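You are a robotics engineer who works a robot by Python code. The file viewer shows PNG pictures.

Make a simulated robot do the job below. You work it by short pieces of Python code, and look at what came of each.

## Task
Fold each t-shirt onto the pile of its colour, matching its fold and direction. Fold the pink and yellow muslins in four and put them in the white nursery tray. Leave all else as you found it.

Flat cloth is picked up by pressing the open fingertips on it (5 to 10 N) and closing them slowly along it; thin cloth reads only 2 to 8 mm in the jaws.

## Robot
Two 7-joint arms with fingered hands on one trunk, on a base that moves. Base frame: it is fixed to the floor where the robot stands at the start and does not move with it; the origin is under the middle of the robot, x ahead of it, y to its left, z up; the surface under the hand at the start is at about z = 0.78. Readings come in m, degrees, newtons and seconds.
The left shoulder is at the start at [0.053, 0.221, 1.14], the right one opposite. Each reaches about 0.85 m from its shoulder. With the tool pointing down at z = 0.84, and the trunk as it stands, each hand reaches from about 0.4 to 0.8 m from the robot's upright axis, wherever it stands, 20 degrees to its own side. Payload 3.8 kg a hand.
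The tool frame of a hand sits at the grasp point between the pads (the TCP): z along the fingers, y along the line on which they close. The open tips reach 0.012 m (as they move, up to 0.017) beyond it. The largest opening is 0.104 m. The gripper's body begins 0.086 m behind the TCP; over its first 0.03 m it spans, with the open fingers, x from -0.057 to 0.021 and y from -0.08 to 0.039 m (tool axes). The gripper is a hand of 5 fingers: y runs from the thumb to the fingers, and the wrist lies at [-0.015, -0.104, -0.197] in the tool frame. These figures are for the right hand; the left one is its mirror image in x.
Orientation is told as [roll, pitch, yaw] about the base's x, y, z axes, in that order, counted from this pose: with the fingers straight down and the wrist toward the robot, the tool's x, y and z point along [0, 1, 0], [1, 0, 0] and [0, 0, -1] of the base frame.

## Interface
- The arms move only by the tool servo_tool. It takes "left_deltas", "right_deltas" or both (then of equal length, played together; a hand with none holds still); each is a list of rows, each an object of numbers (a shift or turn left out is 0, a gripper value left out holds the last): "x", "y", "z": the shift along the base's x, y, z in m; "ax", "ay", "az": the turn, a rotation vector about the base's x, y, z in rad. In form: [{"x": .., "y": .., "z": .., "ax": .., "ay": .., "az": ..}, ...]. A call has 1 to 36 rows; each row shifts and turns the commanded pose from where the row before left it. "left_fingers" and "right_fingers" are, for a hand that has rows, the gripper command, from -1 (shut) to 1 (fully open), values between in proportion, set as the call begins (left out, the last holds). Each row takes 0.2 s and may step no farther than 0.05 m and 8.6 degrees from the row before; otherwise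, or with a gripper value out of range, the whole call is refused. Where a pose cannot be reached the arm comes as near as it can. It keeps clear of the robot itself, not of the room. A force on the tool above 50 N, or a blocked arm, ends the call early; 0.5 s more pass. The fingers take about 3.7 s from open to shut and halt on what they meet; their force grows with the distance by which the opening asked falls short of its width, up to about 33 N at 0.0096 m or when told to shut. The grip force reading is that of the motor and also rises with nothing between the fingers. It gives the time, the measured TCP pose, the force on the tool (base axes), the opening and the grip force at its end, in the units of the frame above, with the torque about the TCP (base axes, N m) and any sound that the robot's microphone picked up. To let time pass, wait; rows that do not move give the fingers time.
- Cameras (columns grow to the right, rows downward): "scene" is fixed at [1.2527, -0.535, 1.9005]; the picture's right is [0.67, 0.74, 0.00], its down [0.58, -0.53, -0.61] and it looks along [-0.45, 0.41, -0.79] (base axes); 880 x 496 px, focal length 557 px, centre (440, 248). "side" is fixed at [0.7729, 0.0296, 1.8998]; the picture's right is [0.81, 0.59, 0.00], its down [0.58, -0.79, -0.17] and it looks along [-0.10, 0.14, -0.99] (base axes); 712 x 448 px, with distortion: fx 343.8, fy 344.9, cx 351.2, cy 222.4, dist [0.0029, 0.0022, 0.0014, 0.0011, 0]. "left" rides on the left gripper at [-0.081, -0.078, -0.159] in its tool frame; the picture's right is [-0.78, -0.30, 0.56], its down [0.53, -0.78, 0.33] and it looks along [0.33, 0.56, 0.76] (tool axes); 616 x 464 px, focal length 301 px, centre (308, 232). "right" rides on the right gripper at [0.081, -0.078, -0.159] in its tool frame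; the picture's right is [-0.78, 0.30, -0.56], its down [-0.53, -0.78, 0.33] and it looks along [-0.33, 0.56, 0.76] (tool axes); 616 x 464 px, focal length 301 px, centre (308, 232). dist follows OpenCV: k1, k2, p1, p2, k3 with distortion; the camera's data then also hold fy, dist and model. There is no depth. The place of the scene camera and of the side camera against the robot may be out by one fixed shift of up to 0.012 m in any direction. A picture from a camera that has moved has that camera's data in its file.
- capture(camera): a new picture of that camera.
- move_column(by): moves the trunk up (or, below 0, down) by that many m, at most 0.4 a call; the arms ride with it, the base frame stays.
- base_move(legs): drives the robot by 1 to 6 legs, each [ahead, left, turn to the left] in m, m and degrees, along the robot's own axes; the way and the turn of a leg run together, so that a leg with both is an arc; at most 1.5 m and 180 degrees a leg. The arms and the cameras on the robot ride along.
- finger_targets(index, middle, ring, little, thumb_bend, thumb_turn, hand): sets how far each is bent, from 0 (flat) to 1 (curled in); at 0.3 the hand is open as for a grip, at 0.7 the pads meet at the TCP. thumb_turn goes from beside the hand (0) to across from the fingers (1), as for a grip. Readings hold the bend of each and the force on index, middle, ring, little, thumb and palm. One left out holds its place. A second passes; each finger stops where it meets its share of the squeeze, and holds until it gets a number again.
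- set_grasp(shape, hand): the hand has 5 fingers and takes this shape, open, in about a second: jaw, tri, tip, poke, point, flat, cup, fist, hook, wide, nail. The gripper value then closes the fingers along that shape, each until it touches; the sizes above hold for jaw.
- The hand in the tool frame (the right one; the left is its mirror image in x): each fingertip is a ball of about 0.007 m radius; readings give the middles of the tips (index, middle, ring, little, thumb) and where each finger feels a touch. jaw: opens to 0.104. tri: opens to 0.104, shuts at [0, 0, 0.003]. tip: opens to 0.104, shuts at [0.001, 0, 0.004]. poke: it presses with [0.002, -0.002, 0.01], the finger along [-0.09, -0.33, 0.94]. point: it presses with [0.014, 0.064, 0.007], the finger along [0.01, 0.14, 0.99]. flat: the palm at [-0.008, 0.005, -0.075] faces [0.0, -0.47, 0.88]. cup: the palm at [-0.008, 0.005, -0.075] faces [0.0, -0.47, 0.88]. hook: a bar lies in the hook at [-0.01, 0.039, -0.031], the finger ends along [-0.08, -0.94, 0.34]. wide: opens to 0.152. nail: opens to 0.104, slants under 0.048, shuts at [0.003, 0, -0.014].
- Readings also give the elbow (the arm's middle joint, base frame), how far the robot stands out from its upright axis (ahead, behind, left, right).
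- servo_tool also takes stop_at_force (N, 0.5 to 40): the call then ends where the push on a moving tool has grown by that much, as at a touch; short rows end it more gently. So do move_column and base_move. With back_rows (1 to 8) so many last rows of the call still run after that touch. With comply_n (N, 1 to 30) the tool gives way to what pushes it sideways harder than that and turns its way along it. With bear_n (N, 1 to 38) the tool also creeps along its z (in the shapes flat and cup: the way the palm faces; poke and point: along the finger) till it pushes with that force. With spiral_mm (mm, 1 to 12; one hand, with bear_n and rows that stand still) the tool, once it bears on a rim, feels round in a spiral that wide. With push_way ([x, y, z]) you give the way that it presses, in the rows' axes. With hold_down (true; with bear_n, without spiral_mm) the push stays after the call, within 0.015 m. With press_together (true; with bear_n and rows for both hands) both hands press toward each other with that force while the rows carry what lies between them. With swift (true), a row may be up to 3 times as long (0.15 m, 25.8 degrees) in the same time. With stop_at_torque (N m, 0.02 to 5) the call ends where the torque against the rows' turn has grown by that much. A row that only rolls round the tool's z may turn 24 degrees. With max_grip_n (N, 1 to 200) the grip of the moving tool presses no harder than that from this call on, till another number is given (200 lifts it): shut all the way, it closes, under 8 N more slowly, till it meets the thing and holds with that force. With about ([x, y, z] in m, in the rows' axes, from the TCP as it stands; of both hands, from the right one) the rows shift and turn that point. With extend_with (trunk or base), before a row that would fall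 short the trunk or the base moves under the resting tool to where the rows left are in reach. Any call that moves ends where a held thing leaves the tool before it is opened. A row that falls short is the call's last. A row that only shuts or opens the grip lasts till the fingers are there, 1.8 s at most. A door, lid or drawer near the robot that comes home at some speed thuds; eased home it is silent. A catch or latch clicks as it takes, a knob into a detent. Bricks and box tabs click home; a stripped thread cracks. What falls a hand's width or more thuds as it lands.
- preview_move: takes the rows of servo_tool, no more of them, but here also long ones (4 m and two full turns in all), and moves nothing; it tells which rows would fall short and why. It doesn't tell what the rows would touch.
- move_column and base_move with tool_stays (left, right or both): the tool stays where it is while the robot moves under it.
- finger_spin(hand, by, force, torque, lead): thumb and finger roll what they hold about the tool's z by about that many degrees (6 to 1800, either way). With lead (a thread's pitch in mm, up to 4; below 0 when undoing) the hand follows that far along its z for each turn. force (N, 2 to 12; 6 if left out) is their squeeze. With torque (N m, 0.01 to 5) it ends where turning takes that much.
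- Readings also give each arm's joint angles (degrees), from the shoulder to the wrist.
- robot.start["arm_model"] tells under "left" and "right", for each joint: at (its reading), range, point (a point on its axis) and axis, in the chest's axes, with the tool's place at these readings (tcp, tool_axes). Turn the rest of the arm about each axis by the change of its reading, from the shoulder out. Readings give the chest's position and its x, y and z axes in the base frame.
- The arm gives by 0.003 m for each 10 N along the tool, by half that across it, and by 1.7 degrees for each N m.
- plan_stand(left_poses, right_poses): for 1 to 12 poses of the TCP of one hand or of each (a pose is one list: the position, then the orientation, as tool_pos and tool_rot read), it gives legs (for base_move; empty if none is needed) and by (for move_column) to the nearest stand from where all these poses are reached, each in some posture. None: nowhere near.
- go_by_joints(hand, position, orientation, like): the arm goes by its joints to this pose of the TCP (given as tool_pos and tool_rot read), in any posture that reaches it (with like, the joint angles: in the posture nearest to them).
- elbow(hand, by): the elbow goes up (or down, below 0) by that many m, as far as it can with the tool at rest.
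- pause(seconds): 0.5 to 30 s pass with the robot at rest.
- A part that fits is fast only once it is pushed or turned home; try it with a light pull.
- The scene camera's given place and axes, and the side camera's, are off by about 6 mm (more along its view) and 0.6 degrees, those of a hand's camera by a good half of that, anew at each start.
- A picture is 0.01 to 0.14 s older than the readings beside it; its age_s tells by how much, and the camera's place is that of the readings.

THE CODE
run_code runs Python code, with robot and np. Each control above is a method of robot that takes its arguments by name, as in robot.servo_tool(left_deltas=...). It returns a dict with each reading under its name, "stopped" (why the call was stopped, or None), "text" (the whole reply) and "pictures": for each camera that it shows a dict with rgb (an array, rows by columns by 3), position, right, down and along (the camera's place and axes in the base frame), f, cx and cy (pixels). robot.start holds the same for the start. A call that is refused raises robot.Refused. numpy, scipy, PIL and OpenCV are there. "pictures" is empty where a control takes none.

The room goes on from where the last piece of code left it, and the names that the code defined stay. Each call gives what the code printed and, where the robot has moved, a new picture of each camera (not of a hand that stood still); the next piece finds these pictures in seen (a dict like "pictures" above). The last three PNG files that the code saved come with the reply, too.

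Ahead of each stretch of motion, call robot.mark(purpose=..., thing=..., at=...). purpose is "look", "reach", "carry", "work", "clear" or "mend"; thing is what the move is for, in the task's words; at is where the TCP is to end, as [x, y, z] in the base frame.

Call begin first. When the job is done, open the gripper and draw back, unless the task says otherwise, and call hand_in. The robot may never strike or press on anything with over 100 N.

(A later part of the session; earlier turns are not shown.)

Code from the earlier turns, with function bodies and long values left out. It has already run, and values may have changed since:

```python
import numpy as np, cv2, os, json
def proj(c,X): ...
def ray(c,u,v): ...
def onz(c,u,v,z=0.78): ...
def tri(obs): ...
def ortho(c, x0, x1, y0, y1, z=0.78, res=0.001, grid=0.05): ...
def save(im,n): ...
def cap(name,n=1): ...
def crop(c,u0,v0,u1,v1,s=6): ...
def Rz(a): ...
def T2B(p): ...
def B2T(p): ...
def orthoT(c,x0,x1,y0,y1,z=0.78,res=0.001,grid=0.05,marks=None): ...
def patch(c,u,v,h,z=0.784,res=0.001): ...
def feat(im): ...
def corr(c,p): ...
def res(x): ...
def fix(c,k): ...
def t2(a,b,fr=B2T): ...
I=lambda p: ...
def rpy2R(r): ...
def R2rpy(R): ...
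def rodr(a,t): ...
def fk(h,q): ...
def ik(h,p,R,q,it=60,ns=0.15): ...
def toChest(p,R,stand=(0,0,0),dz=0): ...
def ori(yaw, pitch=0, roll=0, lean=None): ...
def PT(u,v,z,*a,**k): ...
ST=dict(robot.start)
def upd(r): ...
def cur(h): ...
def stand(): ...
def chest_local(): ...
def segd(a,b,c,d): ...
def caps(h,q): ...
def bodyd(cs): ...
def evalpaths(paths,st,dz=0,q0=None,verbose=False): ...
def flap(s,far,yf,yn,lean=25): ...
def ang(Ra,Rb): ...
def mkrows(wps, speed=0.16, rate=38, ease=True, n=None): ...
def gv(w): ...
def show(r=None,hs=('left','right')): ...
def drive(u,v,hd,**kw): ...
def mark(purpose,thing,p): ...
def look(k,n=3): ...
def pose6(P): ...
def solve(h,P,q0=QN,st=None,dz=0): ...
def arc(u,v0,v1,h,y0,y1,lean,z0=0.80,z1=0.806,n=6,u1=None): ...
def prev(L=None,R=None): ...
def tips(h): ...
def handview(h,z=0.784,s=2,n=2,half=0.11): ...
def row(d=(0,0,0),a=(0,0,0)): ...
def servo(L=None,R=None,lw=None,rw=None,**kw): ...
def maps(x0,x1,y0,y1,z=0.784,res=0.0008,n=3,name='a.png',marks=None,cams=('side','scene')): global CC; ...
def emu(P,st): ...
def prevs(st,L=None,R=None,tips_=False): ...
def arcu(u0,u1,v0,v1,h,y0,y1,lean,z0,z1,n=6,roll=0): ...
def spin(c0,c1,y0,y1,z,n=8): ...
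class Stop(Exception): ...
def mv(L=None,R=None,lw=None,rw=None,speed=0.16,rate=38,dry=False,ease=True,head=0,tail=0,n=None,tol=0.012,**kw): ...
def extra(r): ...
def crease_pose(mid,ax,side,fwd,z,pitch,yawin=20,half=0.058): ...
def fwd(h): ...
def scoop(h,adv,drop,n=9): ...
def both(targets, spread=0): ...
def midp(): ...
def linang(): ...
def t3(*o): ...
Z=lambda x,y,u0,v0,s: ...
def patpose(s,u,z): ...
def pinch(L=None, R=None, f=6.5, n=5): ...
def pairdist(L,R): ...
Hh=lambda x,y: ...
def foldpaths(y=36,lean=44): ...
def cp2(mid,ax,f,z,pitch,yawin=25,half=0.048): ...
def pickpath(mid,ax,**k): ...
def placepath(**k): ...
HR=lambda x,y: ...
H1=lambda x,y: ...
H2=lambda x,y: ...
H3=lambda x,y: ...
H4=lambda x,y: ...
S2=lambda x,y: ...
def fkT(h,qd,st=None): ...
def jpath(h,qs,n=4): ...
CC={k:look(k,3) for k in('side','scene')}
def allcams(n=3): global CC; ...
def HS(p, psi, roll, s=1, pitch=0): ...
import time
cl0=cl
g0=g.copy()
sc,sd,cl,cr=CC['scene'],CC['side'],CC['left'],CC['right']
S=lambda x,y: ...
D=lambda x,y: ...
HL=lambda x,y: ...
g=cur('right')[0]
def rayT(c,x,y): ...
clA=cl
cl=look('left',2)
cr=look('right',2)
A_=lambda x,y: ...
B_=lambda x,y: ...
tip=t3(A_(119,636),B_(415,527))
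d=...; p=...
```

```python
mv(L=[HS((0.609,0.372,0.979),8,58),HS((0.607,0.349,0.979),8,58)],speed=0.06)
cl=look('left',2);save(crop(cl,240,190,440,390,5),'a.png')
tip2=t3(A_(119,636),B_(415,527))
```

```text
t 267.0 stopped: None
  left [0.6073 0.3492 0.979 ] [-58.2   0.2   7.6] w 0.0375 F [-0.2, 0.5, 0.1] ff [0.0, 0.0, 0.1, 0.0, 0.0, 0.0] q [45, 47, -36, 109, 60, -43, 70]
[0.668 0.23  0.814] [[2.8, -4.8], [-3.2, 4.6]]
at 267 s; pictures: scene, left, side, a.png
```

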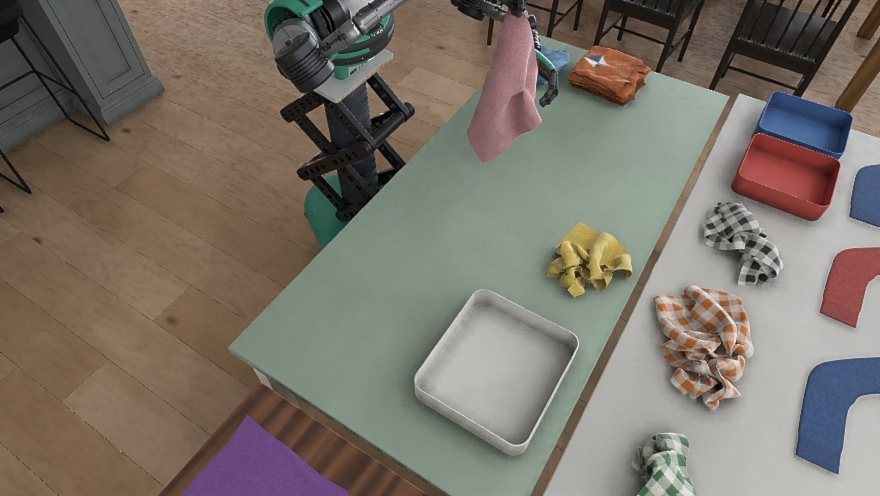

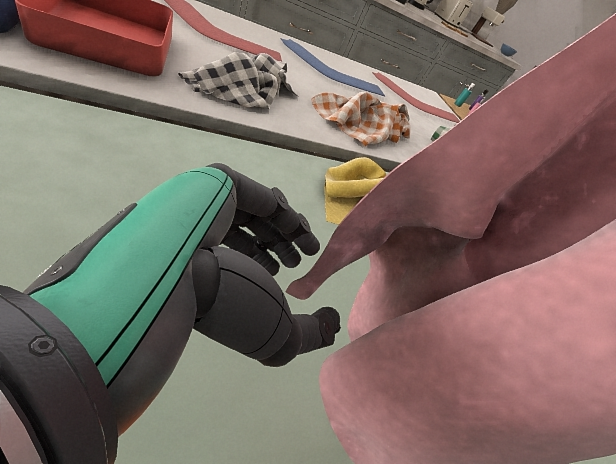

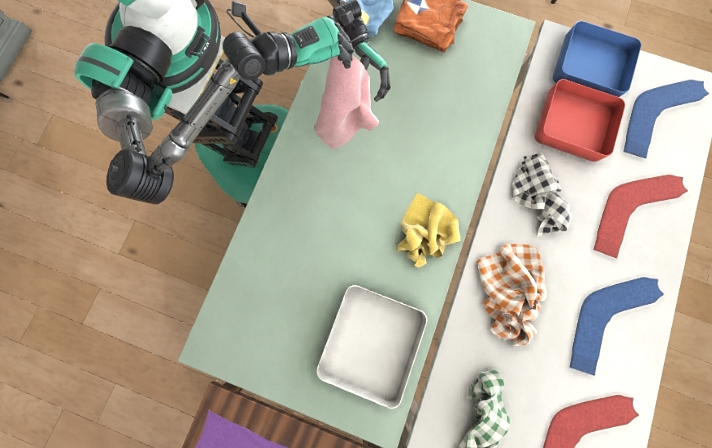

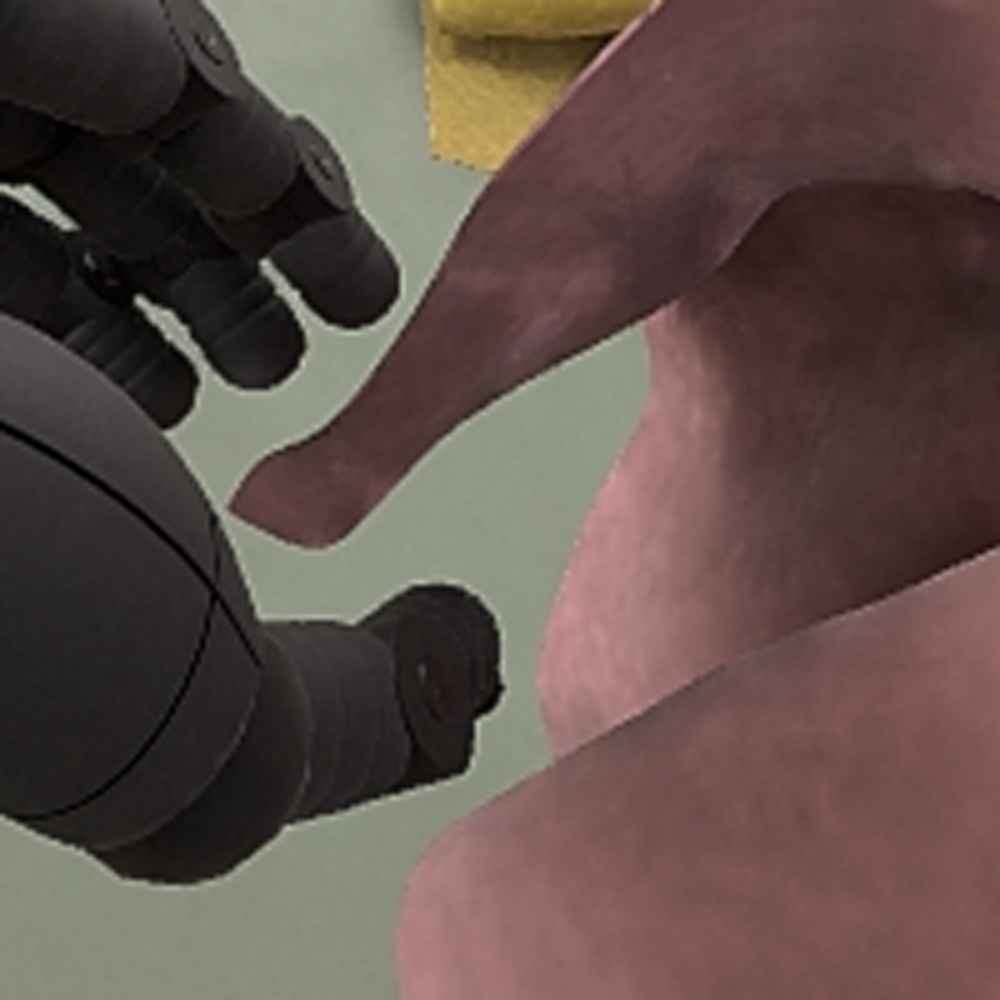

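```python
C_=lambda x,y:(cl,*Z(x,y,240,190,5))
tip=t3(A_(119,636),C_(229,508));k=t3(A_(210,663),C_(325,548));e=t3(A_(185,592),C_(272,452))
p,R=cur('left');print([((x-p)@R).round(4) for x in(tip,k,e)]);print(np.array(ST['left_fingertips']).round(3))
```

```text
[0.609 0.363 0.967] [[0.0, -0.1], [-0.1, 0.1]]
[0.605 0.35  0.965] [[-0.1, 0.2], [0.0, -0.2]]
[0.609 0.362 0.981] [[0.1, -0.3], [-0.2, 0.3]]
[array([ 0.0176,  0.0033, -0.0051]), array([ 0.0126, -0.0026,  0.007 ]), array([ 0.0054,  0.0033, -0.0117])]
[[-0.006  0.026  0.005]
 [ 0.011  0.025  0.004]
 [ 0.028  0.026 -0.   ]
 [ 0.043  0.029 -0.012]
 [-0.    -0.027  0.002]]
at 267 s; pictures: none, as the robot has not moved
```

```python
servo(L=[row()]*2,lw=0)
cl=look('left',2);save(crop(cl,240,190,440,390,5),'a.png');print(np.array(ST['left_fingertips']).round(3))
al=30;e_=np.array([np.cos(np.radians(al)),np.sin(np.radians(al)),0]);n_=np.array([-e_[1],e_[0],0]);M0=np.array([0.60,0.22,0.781])
def LR(s,h,half=0.149,yl=-50,ll=25,pl=0,yr=82,pr=12):
    m=M0+s*n_+[0,0,h];a=m+half*e_;b=m-half*e_
    return PT(*a,yl,pitch=pl,lean=(-e_[0],-e_[1],ll)),PT(*(b+[0,0,0.004]),yr,pitch=pr)
def LRs(ps): return [p[0] for p in ps],[p[1] for p in ps]
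L0,R0w=LR(-0.05,0.37,pl=15)
Lw=[PT(0.665,0.345,1.06,-12,lean=(-0.35,1,42)),PT(0.725,0.295,1.125,-35,pitch=8,lean=(-1,0.3,25)),L0]
Rw=[PT(0.545,0.225,1.25,56,pitch=26),PT(0.515,0.155,1.20,70,pitch=18),R0w]
Ld,Rd=LRs([LR(-0.025,0.32,pl=12),LR(0.05,0.255,pl=8),LR(0.13,0.195,pl=4),LR(0.205,0.15),LR(0.14,0.135),LR(0.07,0.112),LR(0.02,0.065),LR(0,0.025,yl=-35,ll=20,pr=25)])
print(pairdist(Lw+Ld,Rw+Rd))
print(evalpaths({'left':Lw+Ld,'right':Rw+Rd},stand(),verbose=True))
prev(Lw+Ld,Rw+Rd)
```

```text
t 269.9 stopped: None
  left [0.6071 0.3492 0.9787] [-58.3   0.2   7.6] w 0.0 F [-0.2, 0.4, -0.2] ff [0.1, 0.0, 0.1, 0.0, 0.0, 0.0] q [45, 47, -36, 109, 60, -43, 70]
[[-0.007  0.002  0.004]
 [ 0.012 -0.001  0.004]
 [ 0.027  0.    -0.001]
 [ 0.042  0.002 -0.012]
 [ 0.002 -0.005  0.002]]
[0.2548, 0.2633, 0.298, 0.298, 0.298, 0.298, 0.298, 0.298, 0.298, 0.298, 0.298]
left [0.665 0.345 1.06 ] [ 66.  41. -43.  98.  60. -48.  45.] 0.0
left [0.725 0.295 1.125] [ 87.  27. -56.  82.  51. -51.  13.] 0.0
left [0.754 0.251 1.151] [101.  11. -62.  56.  65. -56. -19.] 0.0
left [0.742 0.273 1.101] [ 96.  17. -64.  66.  62. -56. -14.] 0.0
left [0.704 0.338 1.036] [ 88.  32. -65.  84.  59. -57.  -9.] 0.0
left [0.664 0.407 0.976] [ 80.  46. -65.  97.  59. -56.  -7.] 0.0
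left [0.627 0.472 0.931] [ 74.  58. -65. 106.  59. -53.  -8.] 0.0
left [0.659 0.416 0.916] [ 75.  45. -67.  97.  53. -54.  -5.] 0.0
left [0.694 0.355 0.893] [ 76.  32. -69.  83.  48. -53.  -4.] 0.0
left [0.719 0.312 0.846] [ 74.  21. -71.  69.  44. -47.  -5.] 0.0
left [0.729 0.294 0.806] [ 70.  14. -69.  60.  32. -45.  14.] 0.0
right [0.545 0.225 1.25 ] [109.  47. -61.  98. 103. -61.   0.] 0.0
right [0.515 0.155 1.2  ] [100.  53. -55.  96. 117. -74. -21.] 0.0
right [0.496 0.102 1.155] [ 95.  57. -53.  94. 123. -86. -37.] 0.0
right [0.483 0.124 1.105] [ 87.  60. -53. 103. 121. -79. -37.] 0.0
right [0.446 0.189 1.04 ] [ 79.  60. -56. 117. 112. -66. -29.] 0.0
right [0.406 0.258 0.98 ] [ 75.  55. -63. 127.  97. -56. -17.] 0.0
right [0.368 0.323 0.935] [ 73.  46. -72. 130.  78. -52.  -3.] 0.0
right [0.401 0.267 0.92 ] [ 70.  55. -69. 127.  90. -50. -19.] 0.0
right [0.436 0.206 0.897] [ 65.  61. -65. 119. 101. -51. -37.] 0.0
right [0.461 0.163 0.85 ] [ 59.  62. -63. 111. 106. -51. -52.] 0.0
right [0.471 0.146 0.81 ] [ 43.  60. -54. 100. 124. -49. -78.] 0.0
{'mg': 14, 'er': np.float64(0.0), 'body': np.float64(0.076), 'arms': np.float64(0.082), 'elb': np.float64(1.01)}
every row is in reach
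left fingertips at the last pose, as now bent (base frame): [[0.626, 0.469, 0.801], [0.629, 0.487, 0.806], [0.634, 0.5, 0.815], [0.637, 0.51, 0.831], [0.622, 0.48, 0.804]]
right fingertips at the last pose, as now bent (base frame): [[0.406, 0.273, 0.808], [0.426, 0.263, 0.806], [0.442, 0.267, 0.81], [0.458, 0.266, 0.822], [0.415, 0.265, 0.807]]
at 271 s; pictures: scene, left, side, a.png
```

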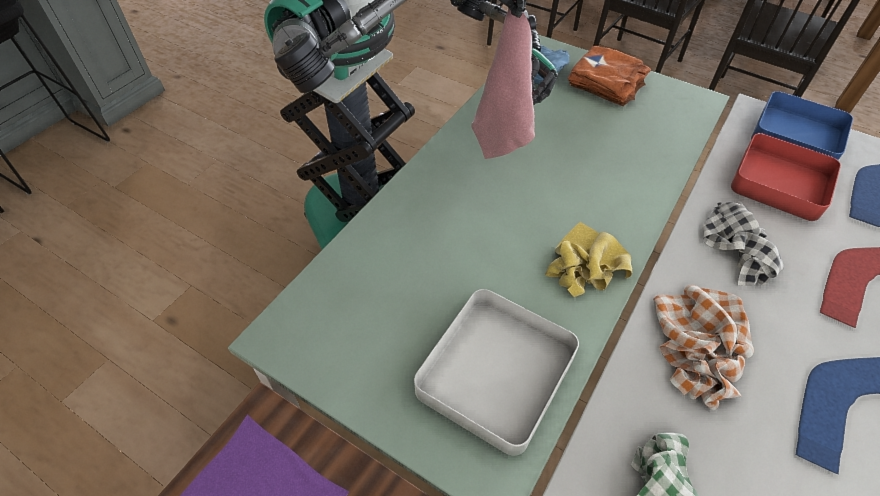

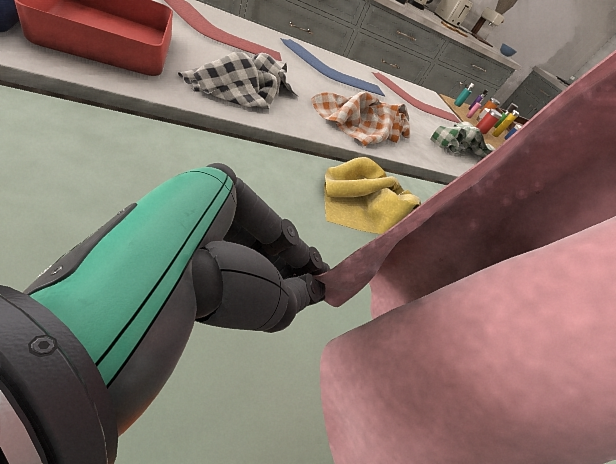

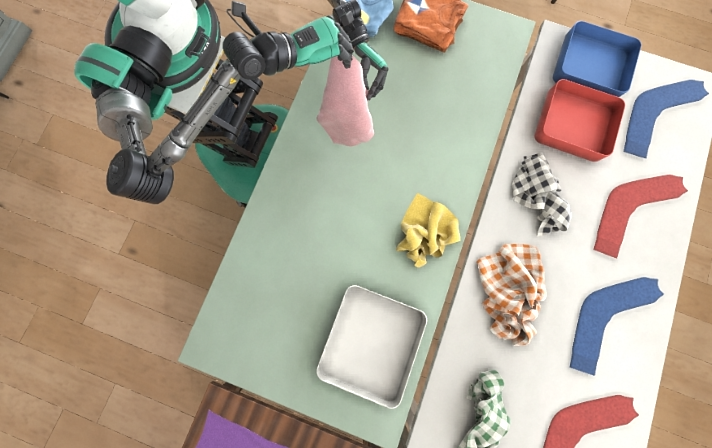

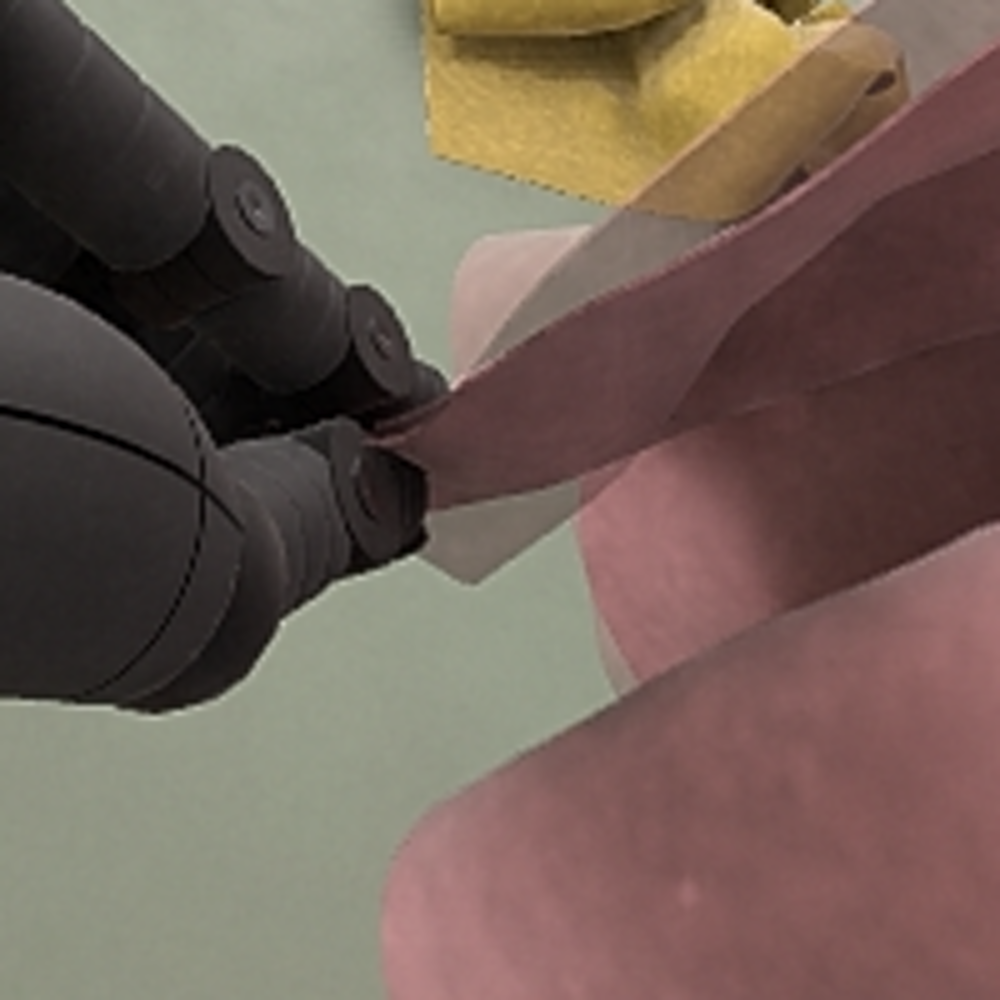

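```python
L0,R0w=LR(-0.05,0.37,half=0.146,pl=15)
Lw[-1]=L0;Rw[-1]=R0w
mark('work','pink muslin',L0)
mv(L=Lw,R=Rw,speed=0.13,rate=36)
time.sleep(1.5)
allcams(1)
save(np.hstack([crop(CC['scene'],420,20,640,240,4),crop(CC['side'],260,10,480,230,4)]),'a.png')
save(np.hstack([cv2.resize(CC[k]['rgb'],None,fx=1.5,fy=1.5,interpolation=cv2.INTER_CUBIC) for k in('left','right')]),'b.png')
```

```text
t 274.3 stopped: None
  left [0.7502 0.2483 1.152 ] [ 25.9 -18.1 -57.6] w 0.0 F [-2.2, -1.7, -0.9] ff [0.0, 0.1, 0.0, 0.0, 0.0, 0.1] q [99, 11, -60, 58, 63, -56, -18]
  right [0.4987 0.1034 1.1549] [ -0.3 -12.1  82.1] w 0.0 F [2.3, 1.6, 0.0] ff [0.0, 0.1, 0.1, 0.0, 0.0, 0.1] q [106, 60, -69, 93, 130, -81, -41]
at 276 s; pictures: scene, right, left, side, a.png, b.png
```

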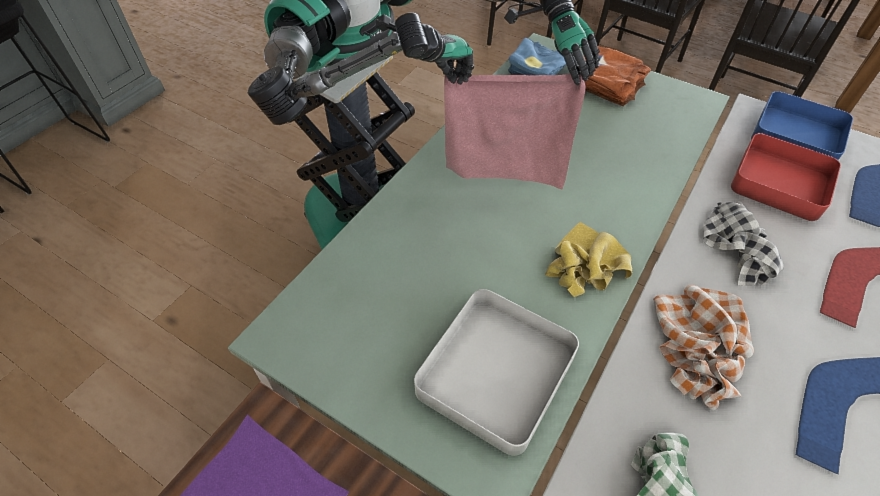

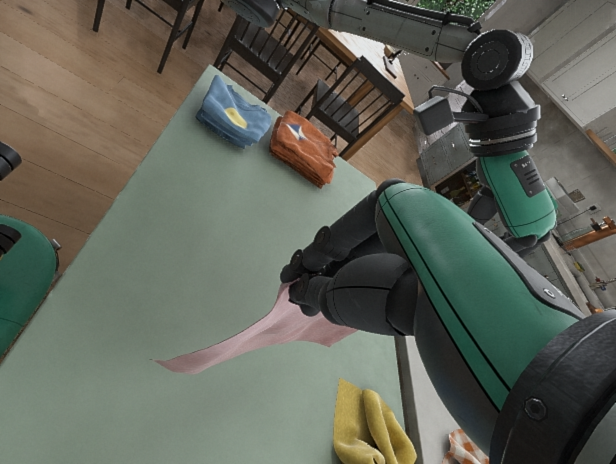

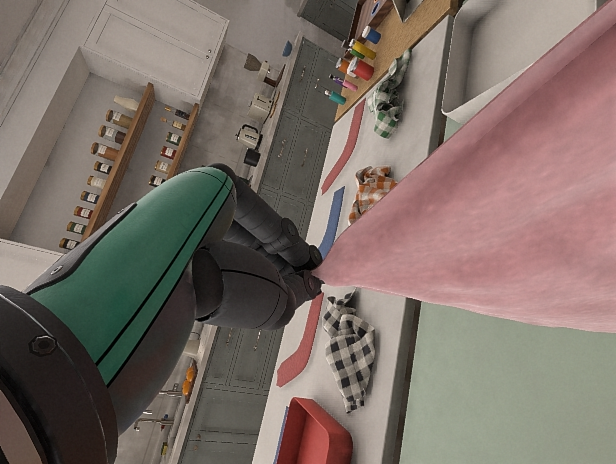

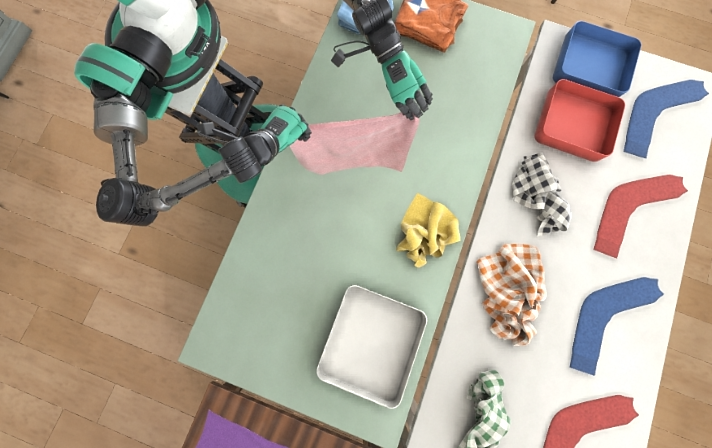

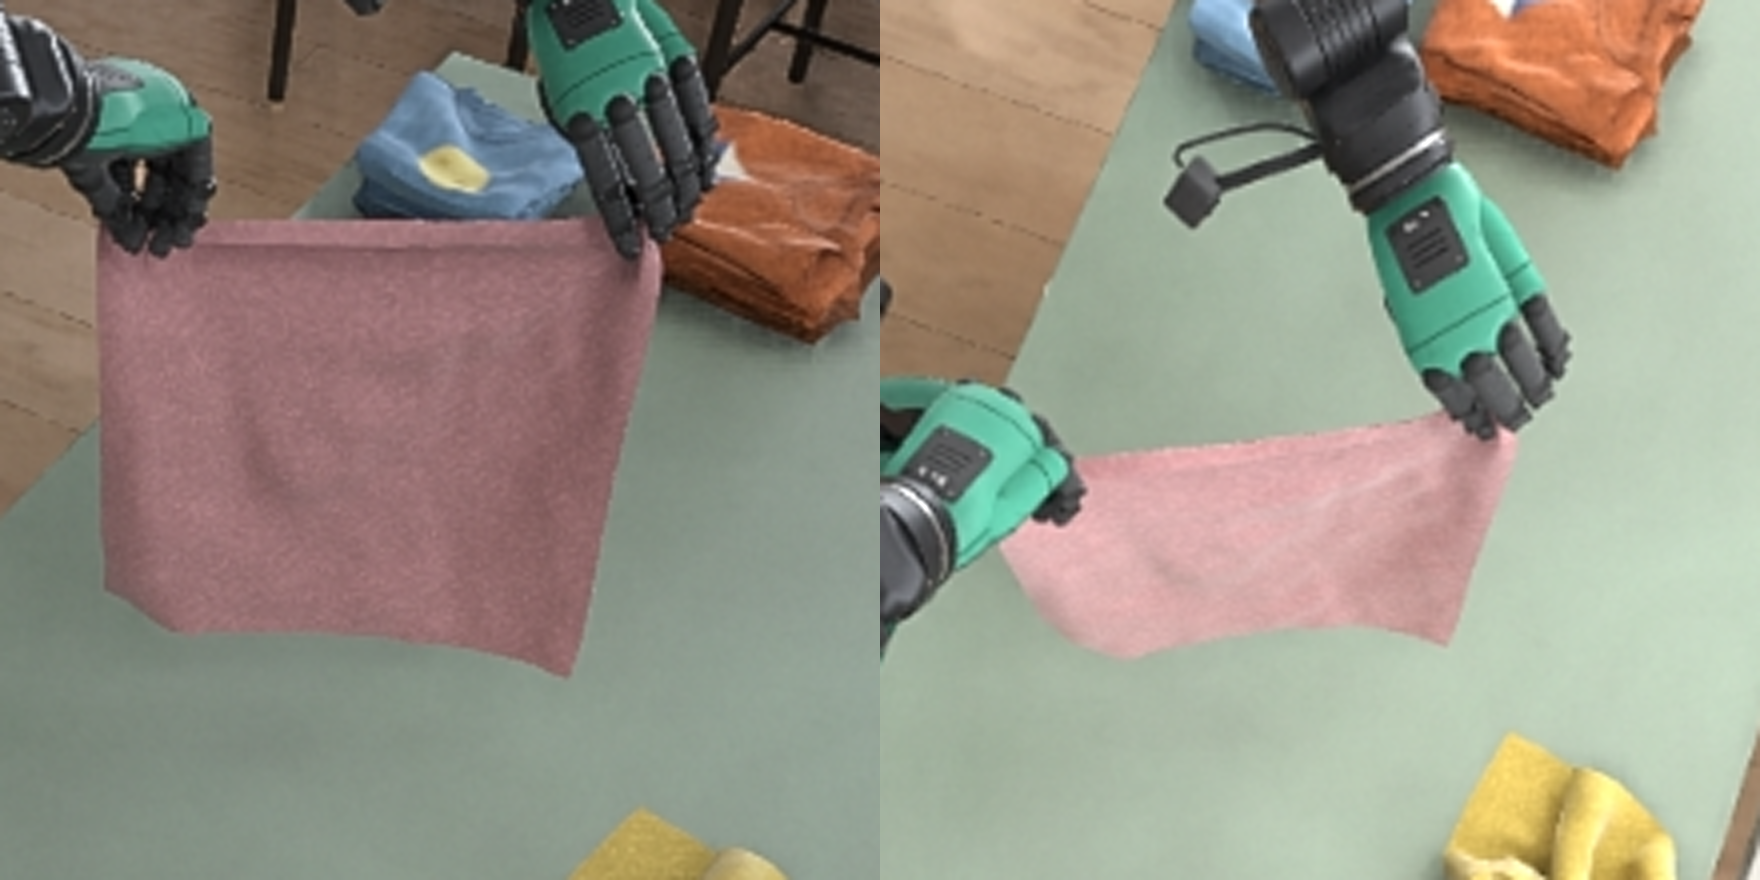

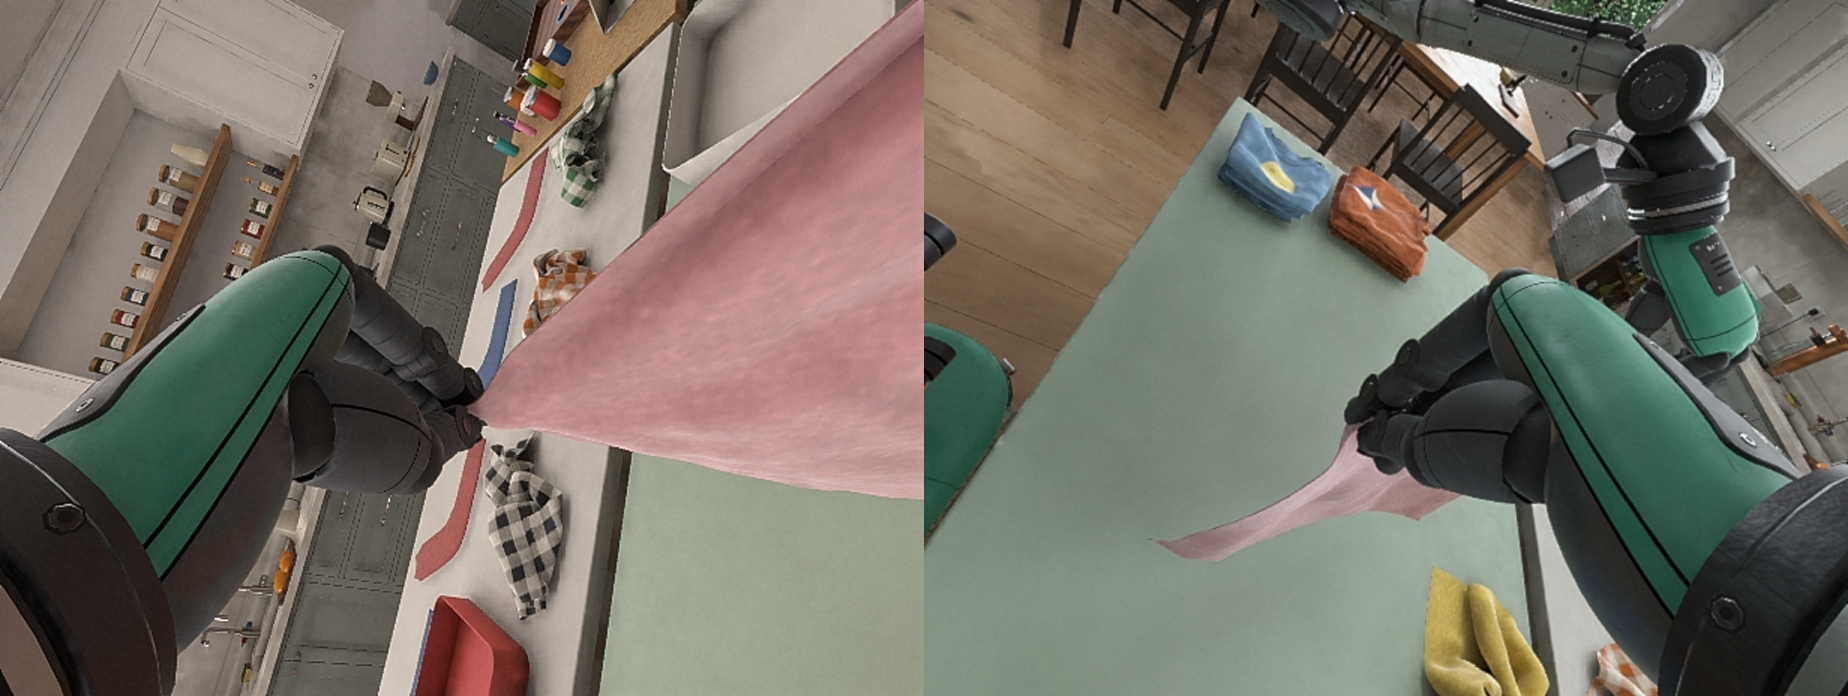

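```python
sc,sd,cl,cr=CC['scene'],CC['side'],CC['left'],CC['right']
S=lambda x,y:(sc,*Z(x,y,420,20,4));D=lambda x,y:(sd,*Z(x-880,y,260,10,4));HR=lambda x,y:(cr,*Z(x-924,y,0,0,1.5))
for X in(t3(S(105,585),HR(1152,540)),t3(S(172,631),D(1125,657),HR(1213,560)),t3(S(570,678),D(1448,646),HR(1420,520)),t3(S(570,678),D(1448,646))):
    print('   e,n,h',((X-M0)@e_).round(3),((X-M0)@n_).round(3),(X[2]-0.781).round(3))
```

```text
[0.484 0.116 0.852] [[1.2, -0.5], [-2.8, 1.8]]
[0.542 0.114 0.841] [[2.1, -0.7], [-0.4, -0.0], [-3.2, 2.6]]
[0.785 0.214 0.846] [[1.0, -1.8], [0.6, 0.2], [-2.2, 2.2]]
[0.783 0.218 0.835] [[0.2, 0.0], [-0.1, 0.0]]
   e,n,h -0.152 -0.032 0.071
   e,n,h -0.104 -0.063 0.06
   e,n,h 0.157 -0.098 0.065
   e,n,h 0.157 -0.094 0.054
at 276 s; pictures: none, as the robot has not moved
```

```python
hf=0.1435
Ld,Rd=LRs([LR(-0.04,0.328,hf,pl=13),LR(0.0,0.297,hf,pl=11),LR(0.06,0.25,hf,pl=8),LR(0.135,0.195,hf,pl=4),LR(0.21,0.15,hf)])
mark('work','pink muslin',Ld[-1])
mv(L=Ld,R=Rd,speed=0.13)
allcams(2)
save(np.hstack([orthoT(CC[k],0.33,0.85,0.05,0.60,z=0.783,res=0.0006) for k in('side','scene')]),'a.png')
save(np.hstack([cv2.resize(CC[k]['rgb'],None,fx=1.5,fy=1.5,interpolation=cv2.INTER_CUBIC) for k in('left','right')]),'b.png')
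```

```text
t 279.4 stopped: None
  left [0.6196 0.4739 0.9305] [ 25.1  -4.3 -50.9] w 0.0 F [-2.1, -1.9, -1.0] ff [0.1, 0.0, 0.1, 0.1, 0.0, 0.1] q [73, 59, -65, 108, 58, -53, -7]
  right [0.3702 0.3304 0.9347] [ -0.1 -12.1  82. ] w 0.0 F [2.2, 1.9, 0.0] ff [0.0, 0.0, 0.0, 0.0, 0.0, 0.0] q [93, 46, -91, 129, 83, -39, 1]
at 280 s; pictures: scene, right, left, side, a.png, b.png
```

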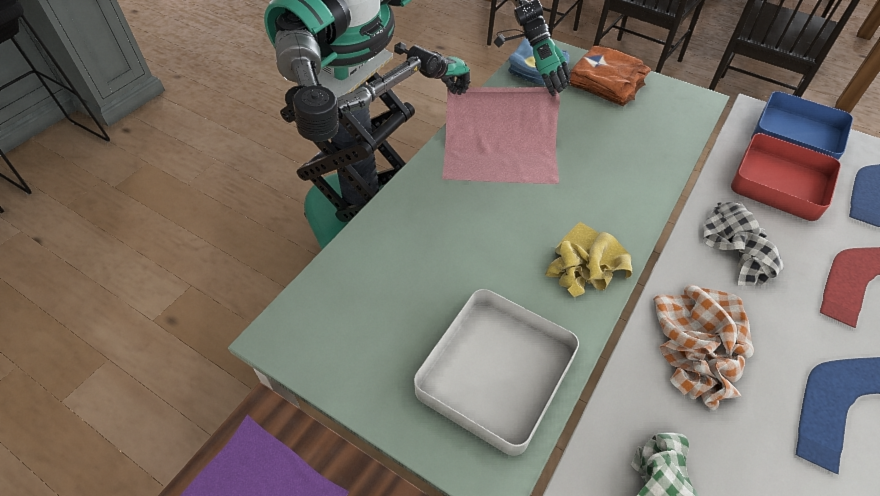

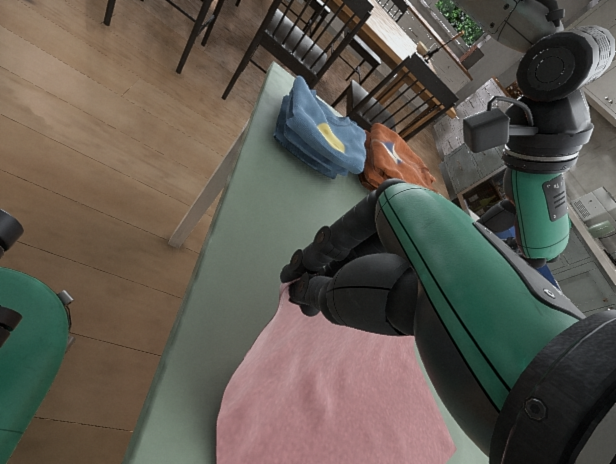

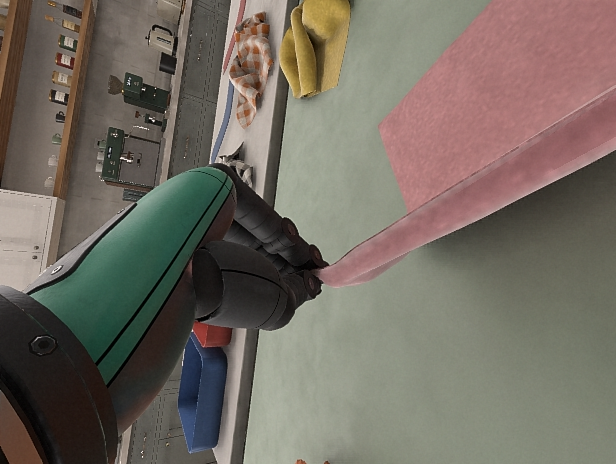

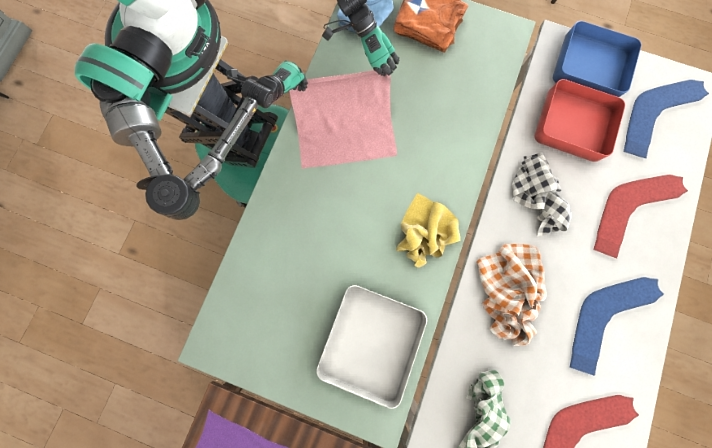

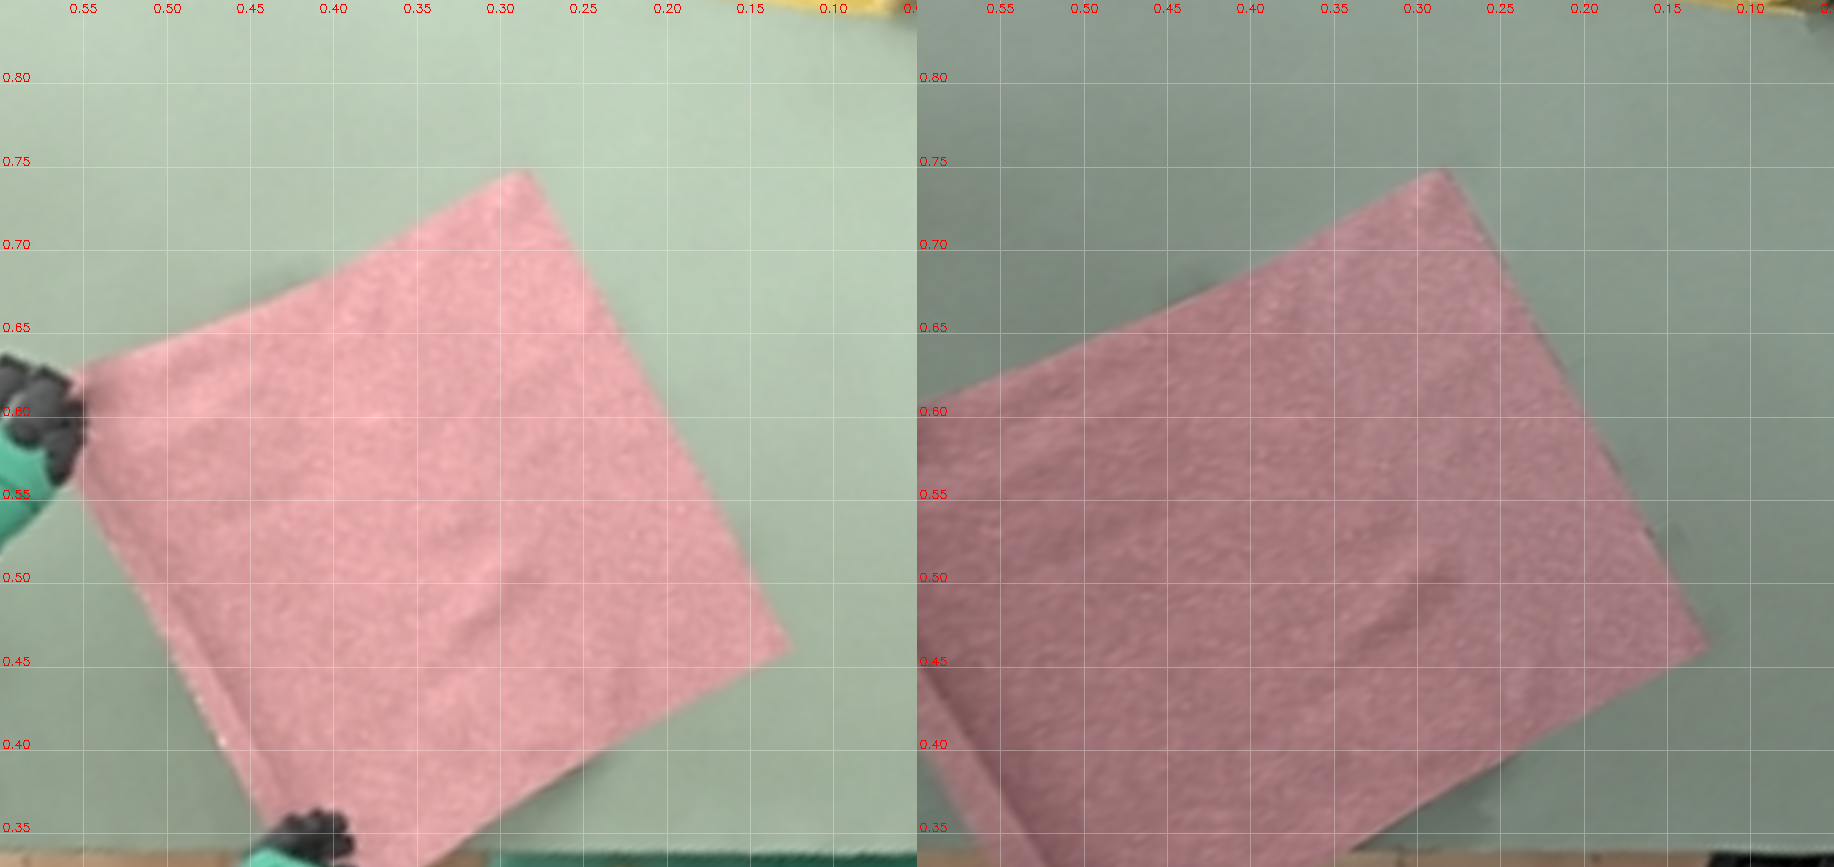

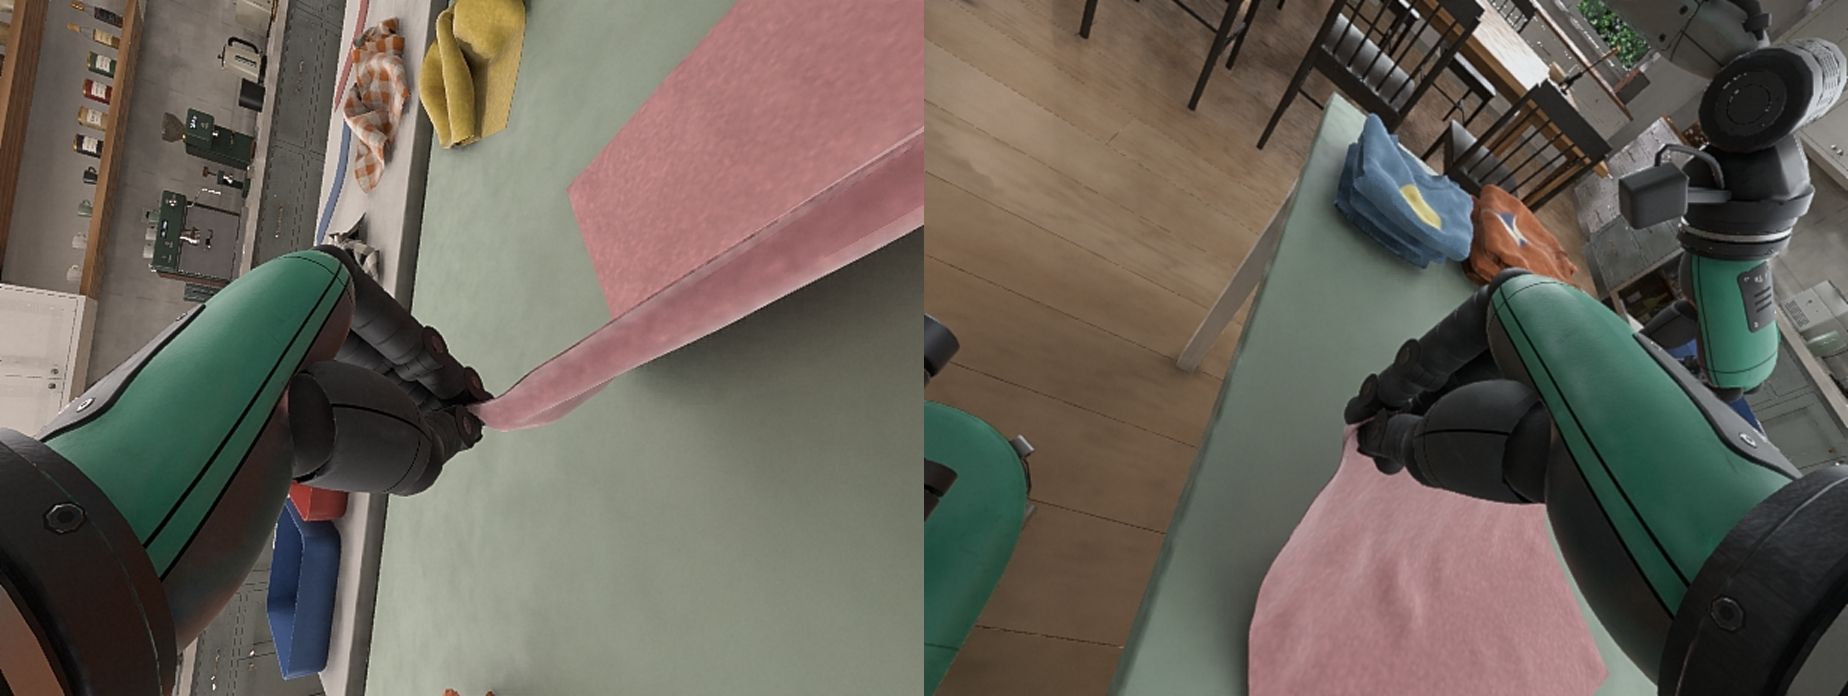

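```python
al=28.8;e_=np.array([np.cos(np.radians(al)),np.sin(np.radians(al)),0]);n_=np.array([-e_[1],e_[0],0]);M0=np.array([0.6055,0.2035,0.781])+0.015*n_
hf=0.140
Ld,Rd=LRs([LR(0.145,0.138,0.141),LR(0.075,0.114,hf,yl=-46,pr=16),LR(0.025,0.066,hf,yl=-41,ll=22,yr=80,pr=21),LR(0,0.023,hf,yl=-36,ll=18,yr=78,pr=25)])
mark('work','pink muslin',Ld[-1])
mv(L=Ld,R=Rd,speed=0.11)
allcams(2)
save(np.hstack([orthoT(CC[k],0.33,0.85,0.05,0.60,z=0.785,res=0.0006) for k in('side','scene')]),'a.png')
save(np.hstack([cv2.resize(CC[k]['rgb'],None,fx=1.5,fy=1.5,interpolation=cv2.INTER_CUBIC) for k in('left','right')]),'b.png')
```

```text
t 282.8 stopped: None
  left [0.7216 0.2842 0.8039] [ 16.4  -7.5 -36.9] w 0.0 F [-0.1, -0.2, -0.3] ff [0.0, 0.0, 0.0, 0.1, 0.0, 0.1] q [71, 13, -70, 61, 35, -46, 13]
  right [0.4757 0.1488 0.8076] [  0.1 -25.   78.1] w 0.0 F [0.3, 0.2, -0.2] ff [0.0, 0.0, 0.1, 0.0, 0.0, 0.0] q [62, 65, -79, 102, 138, -38, -84]
at 283 s; pictures: scene, right, left, side, a.png, b.png
```

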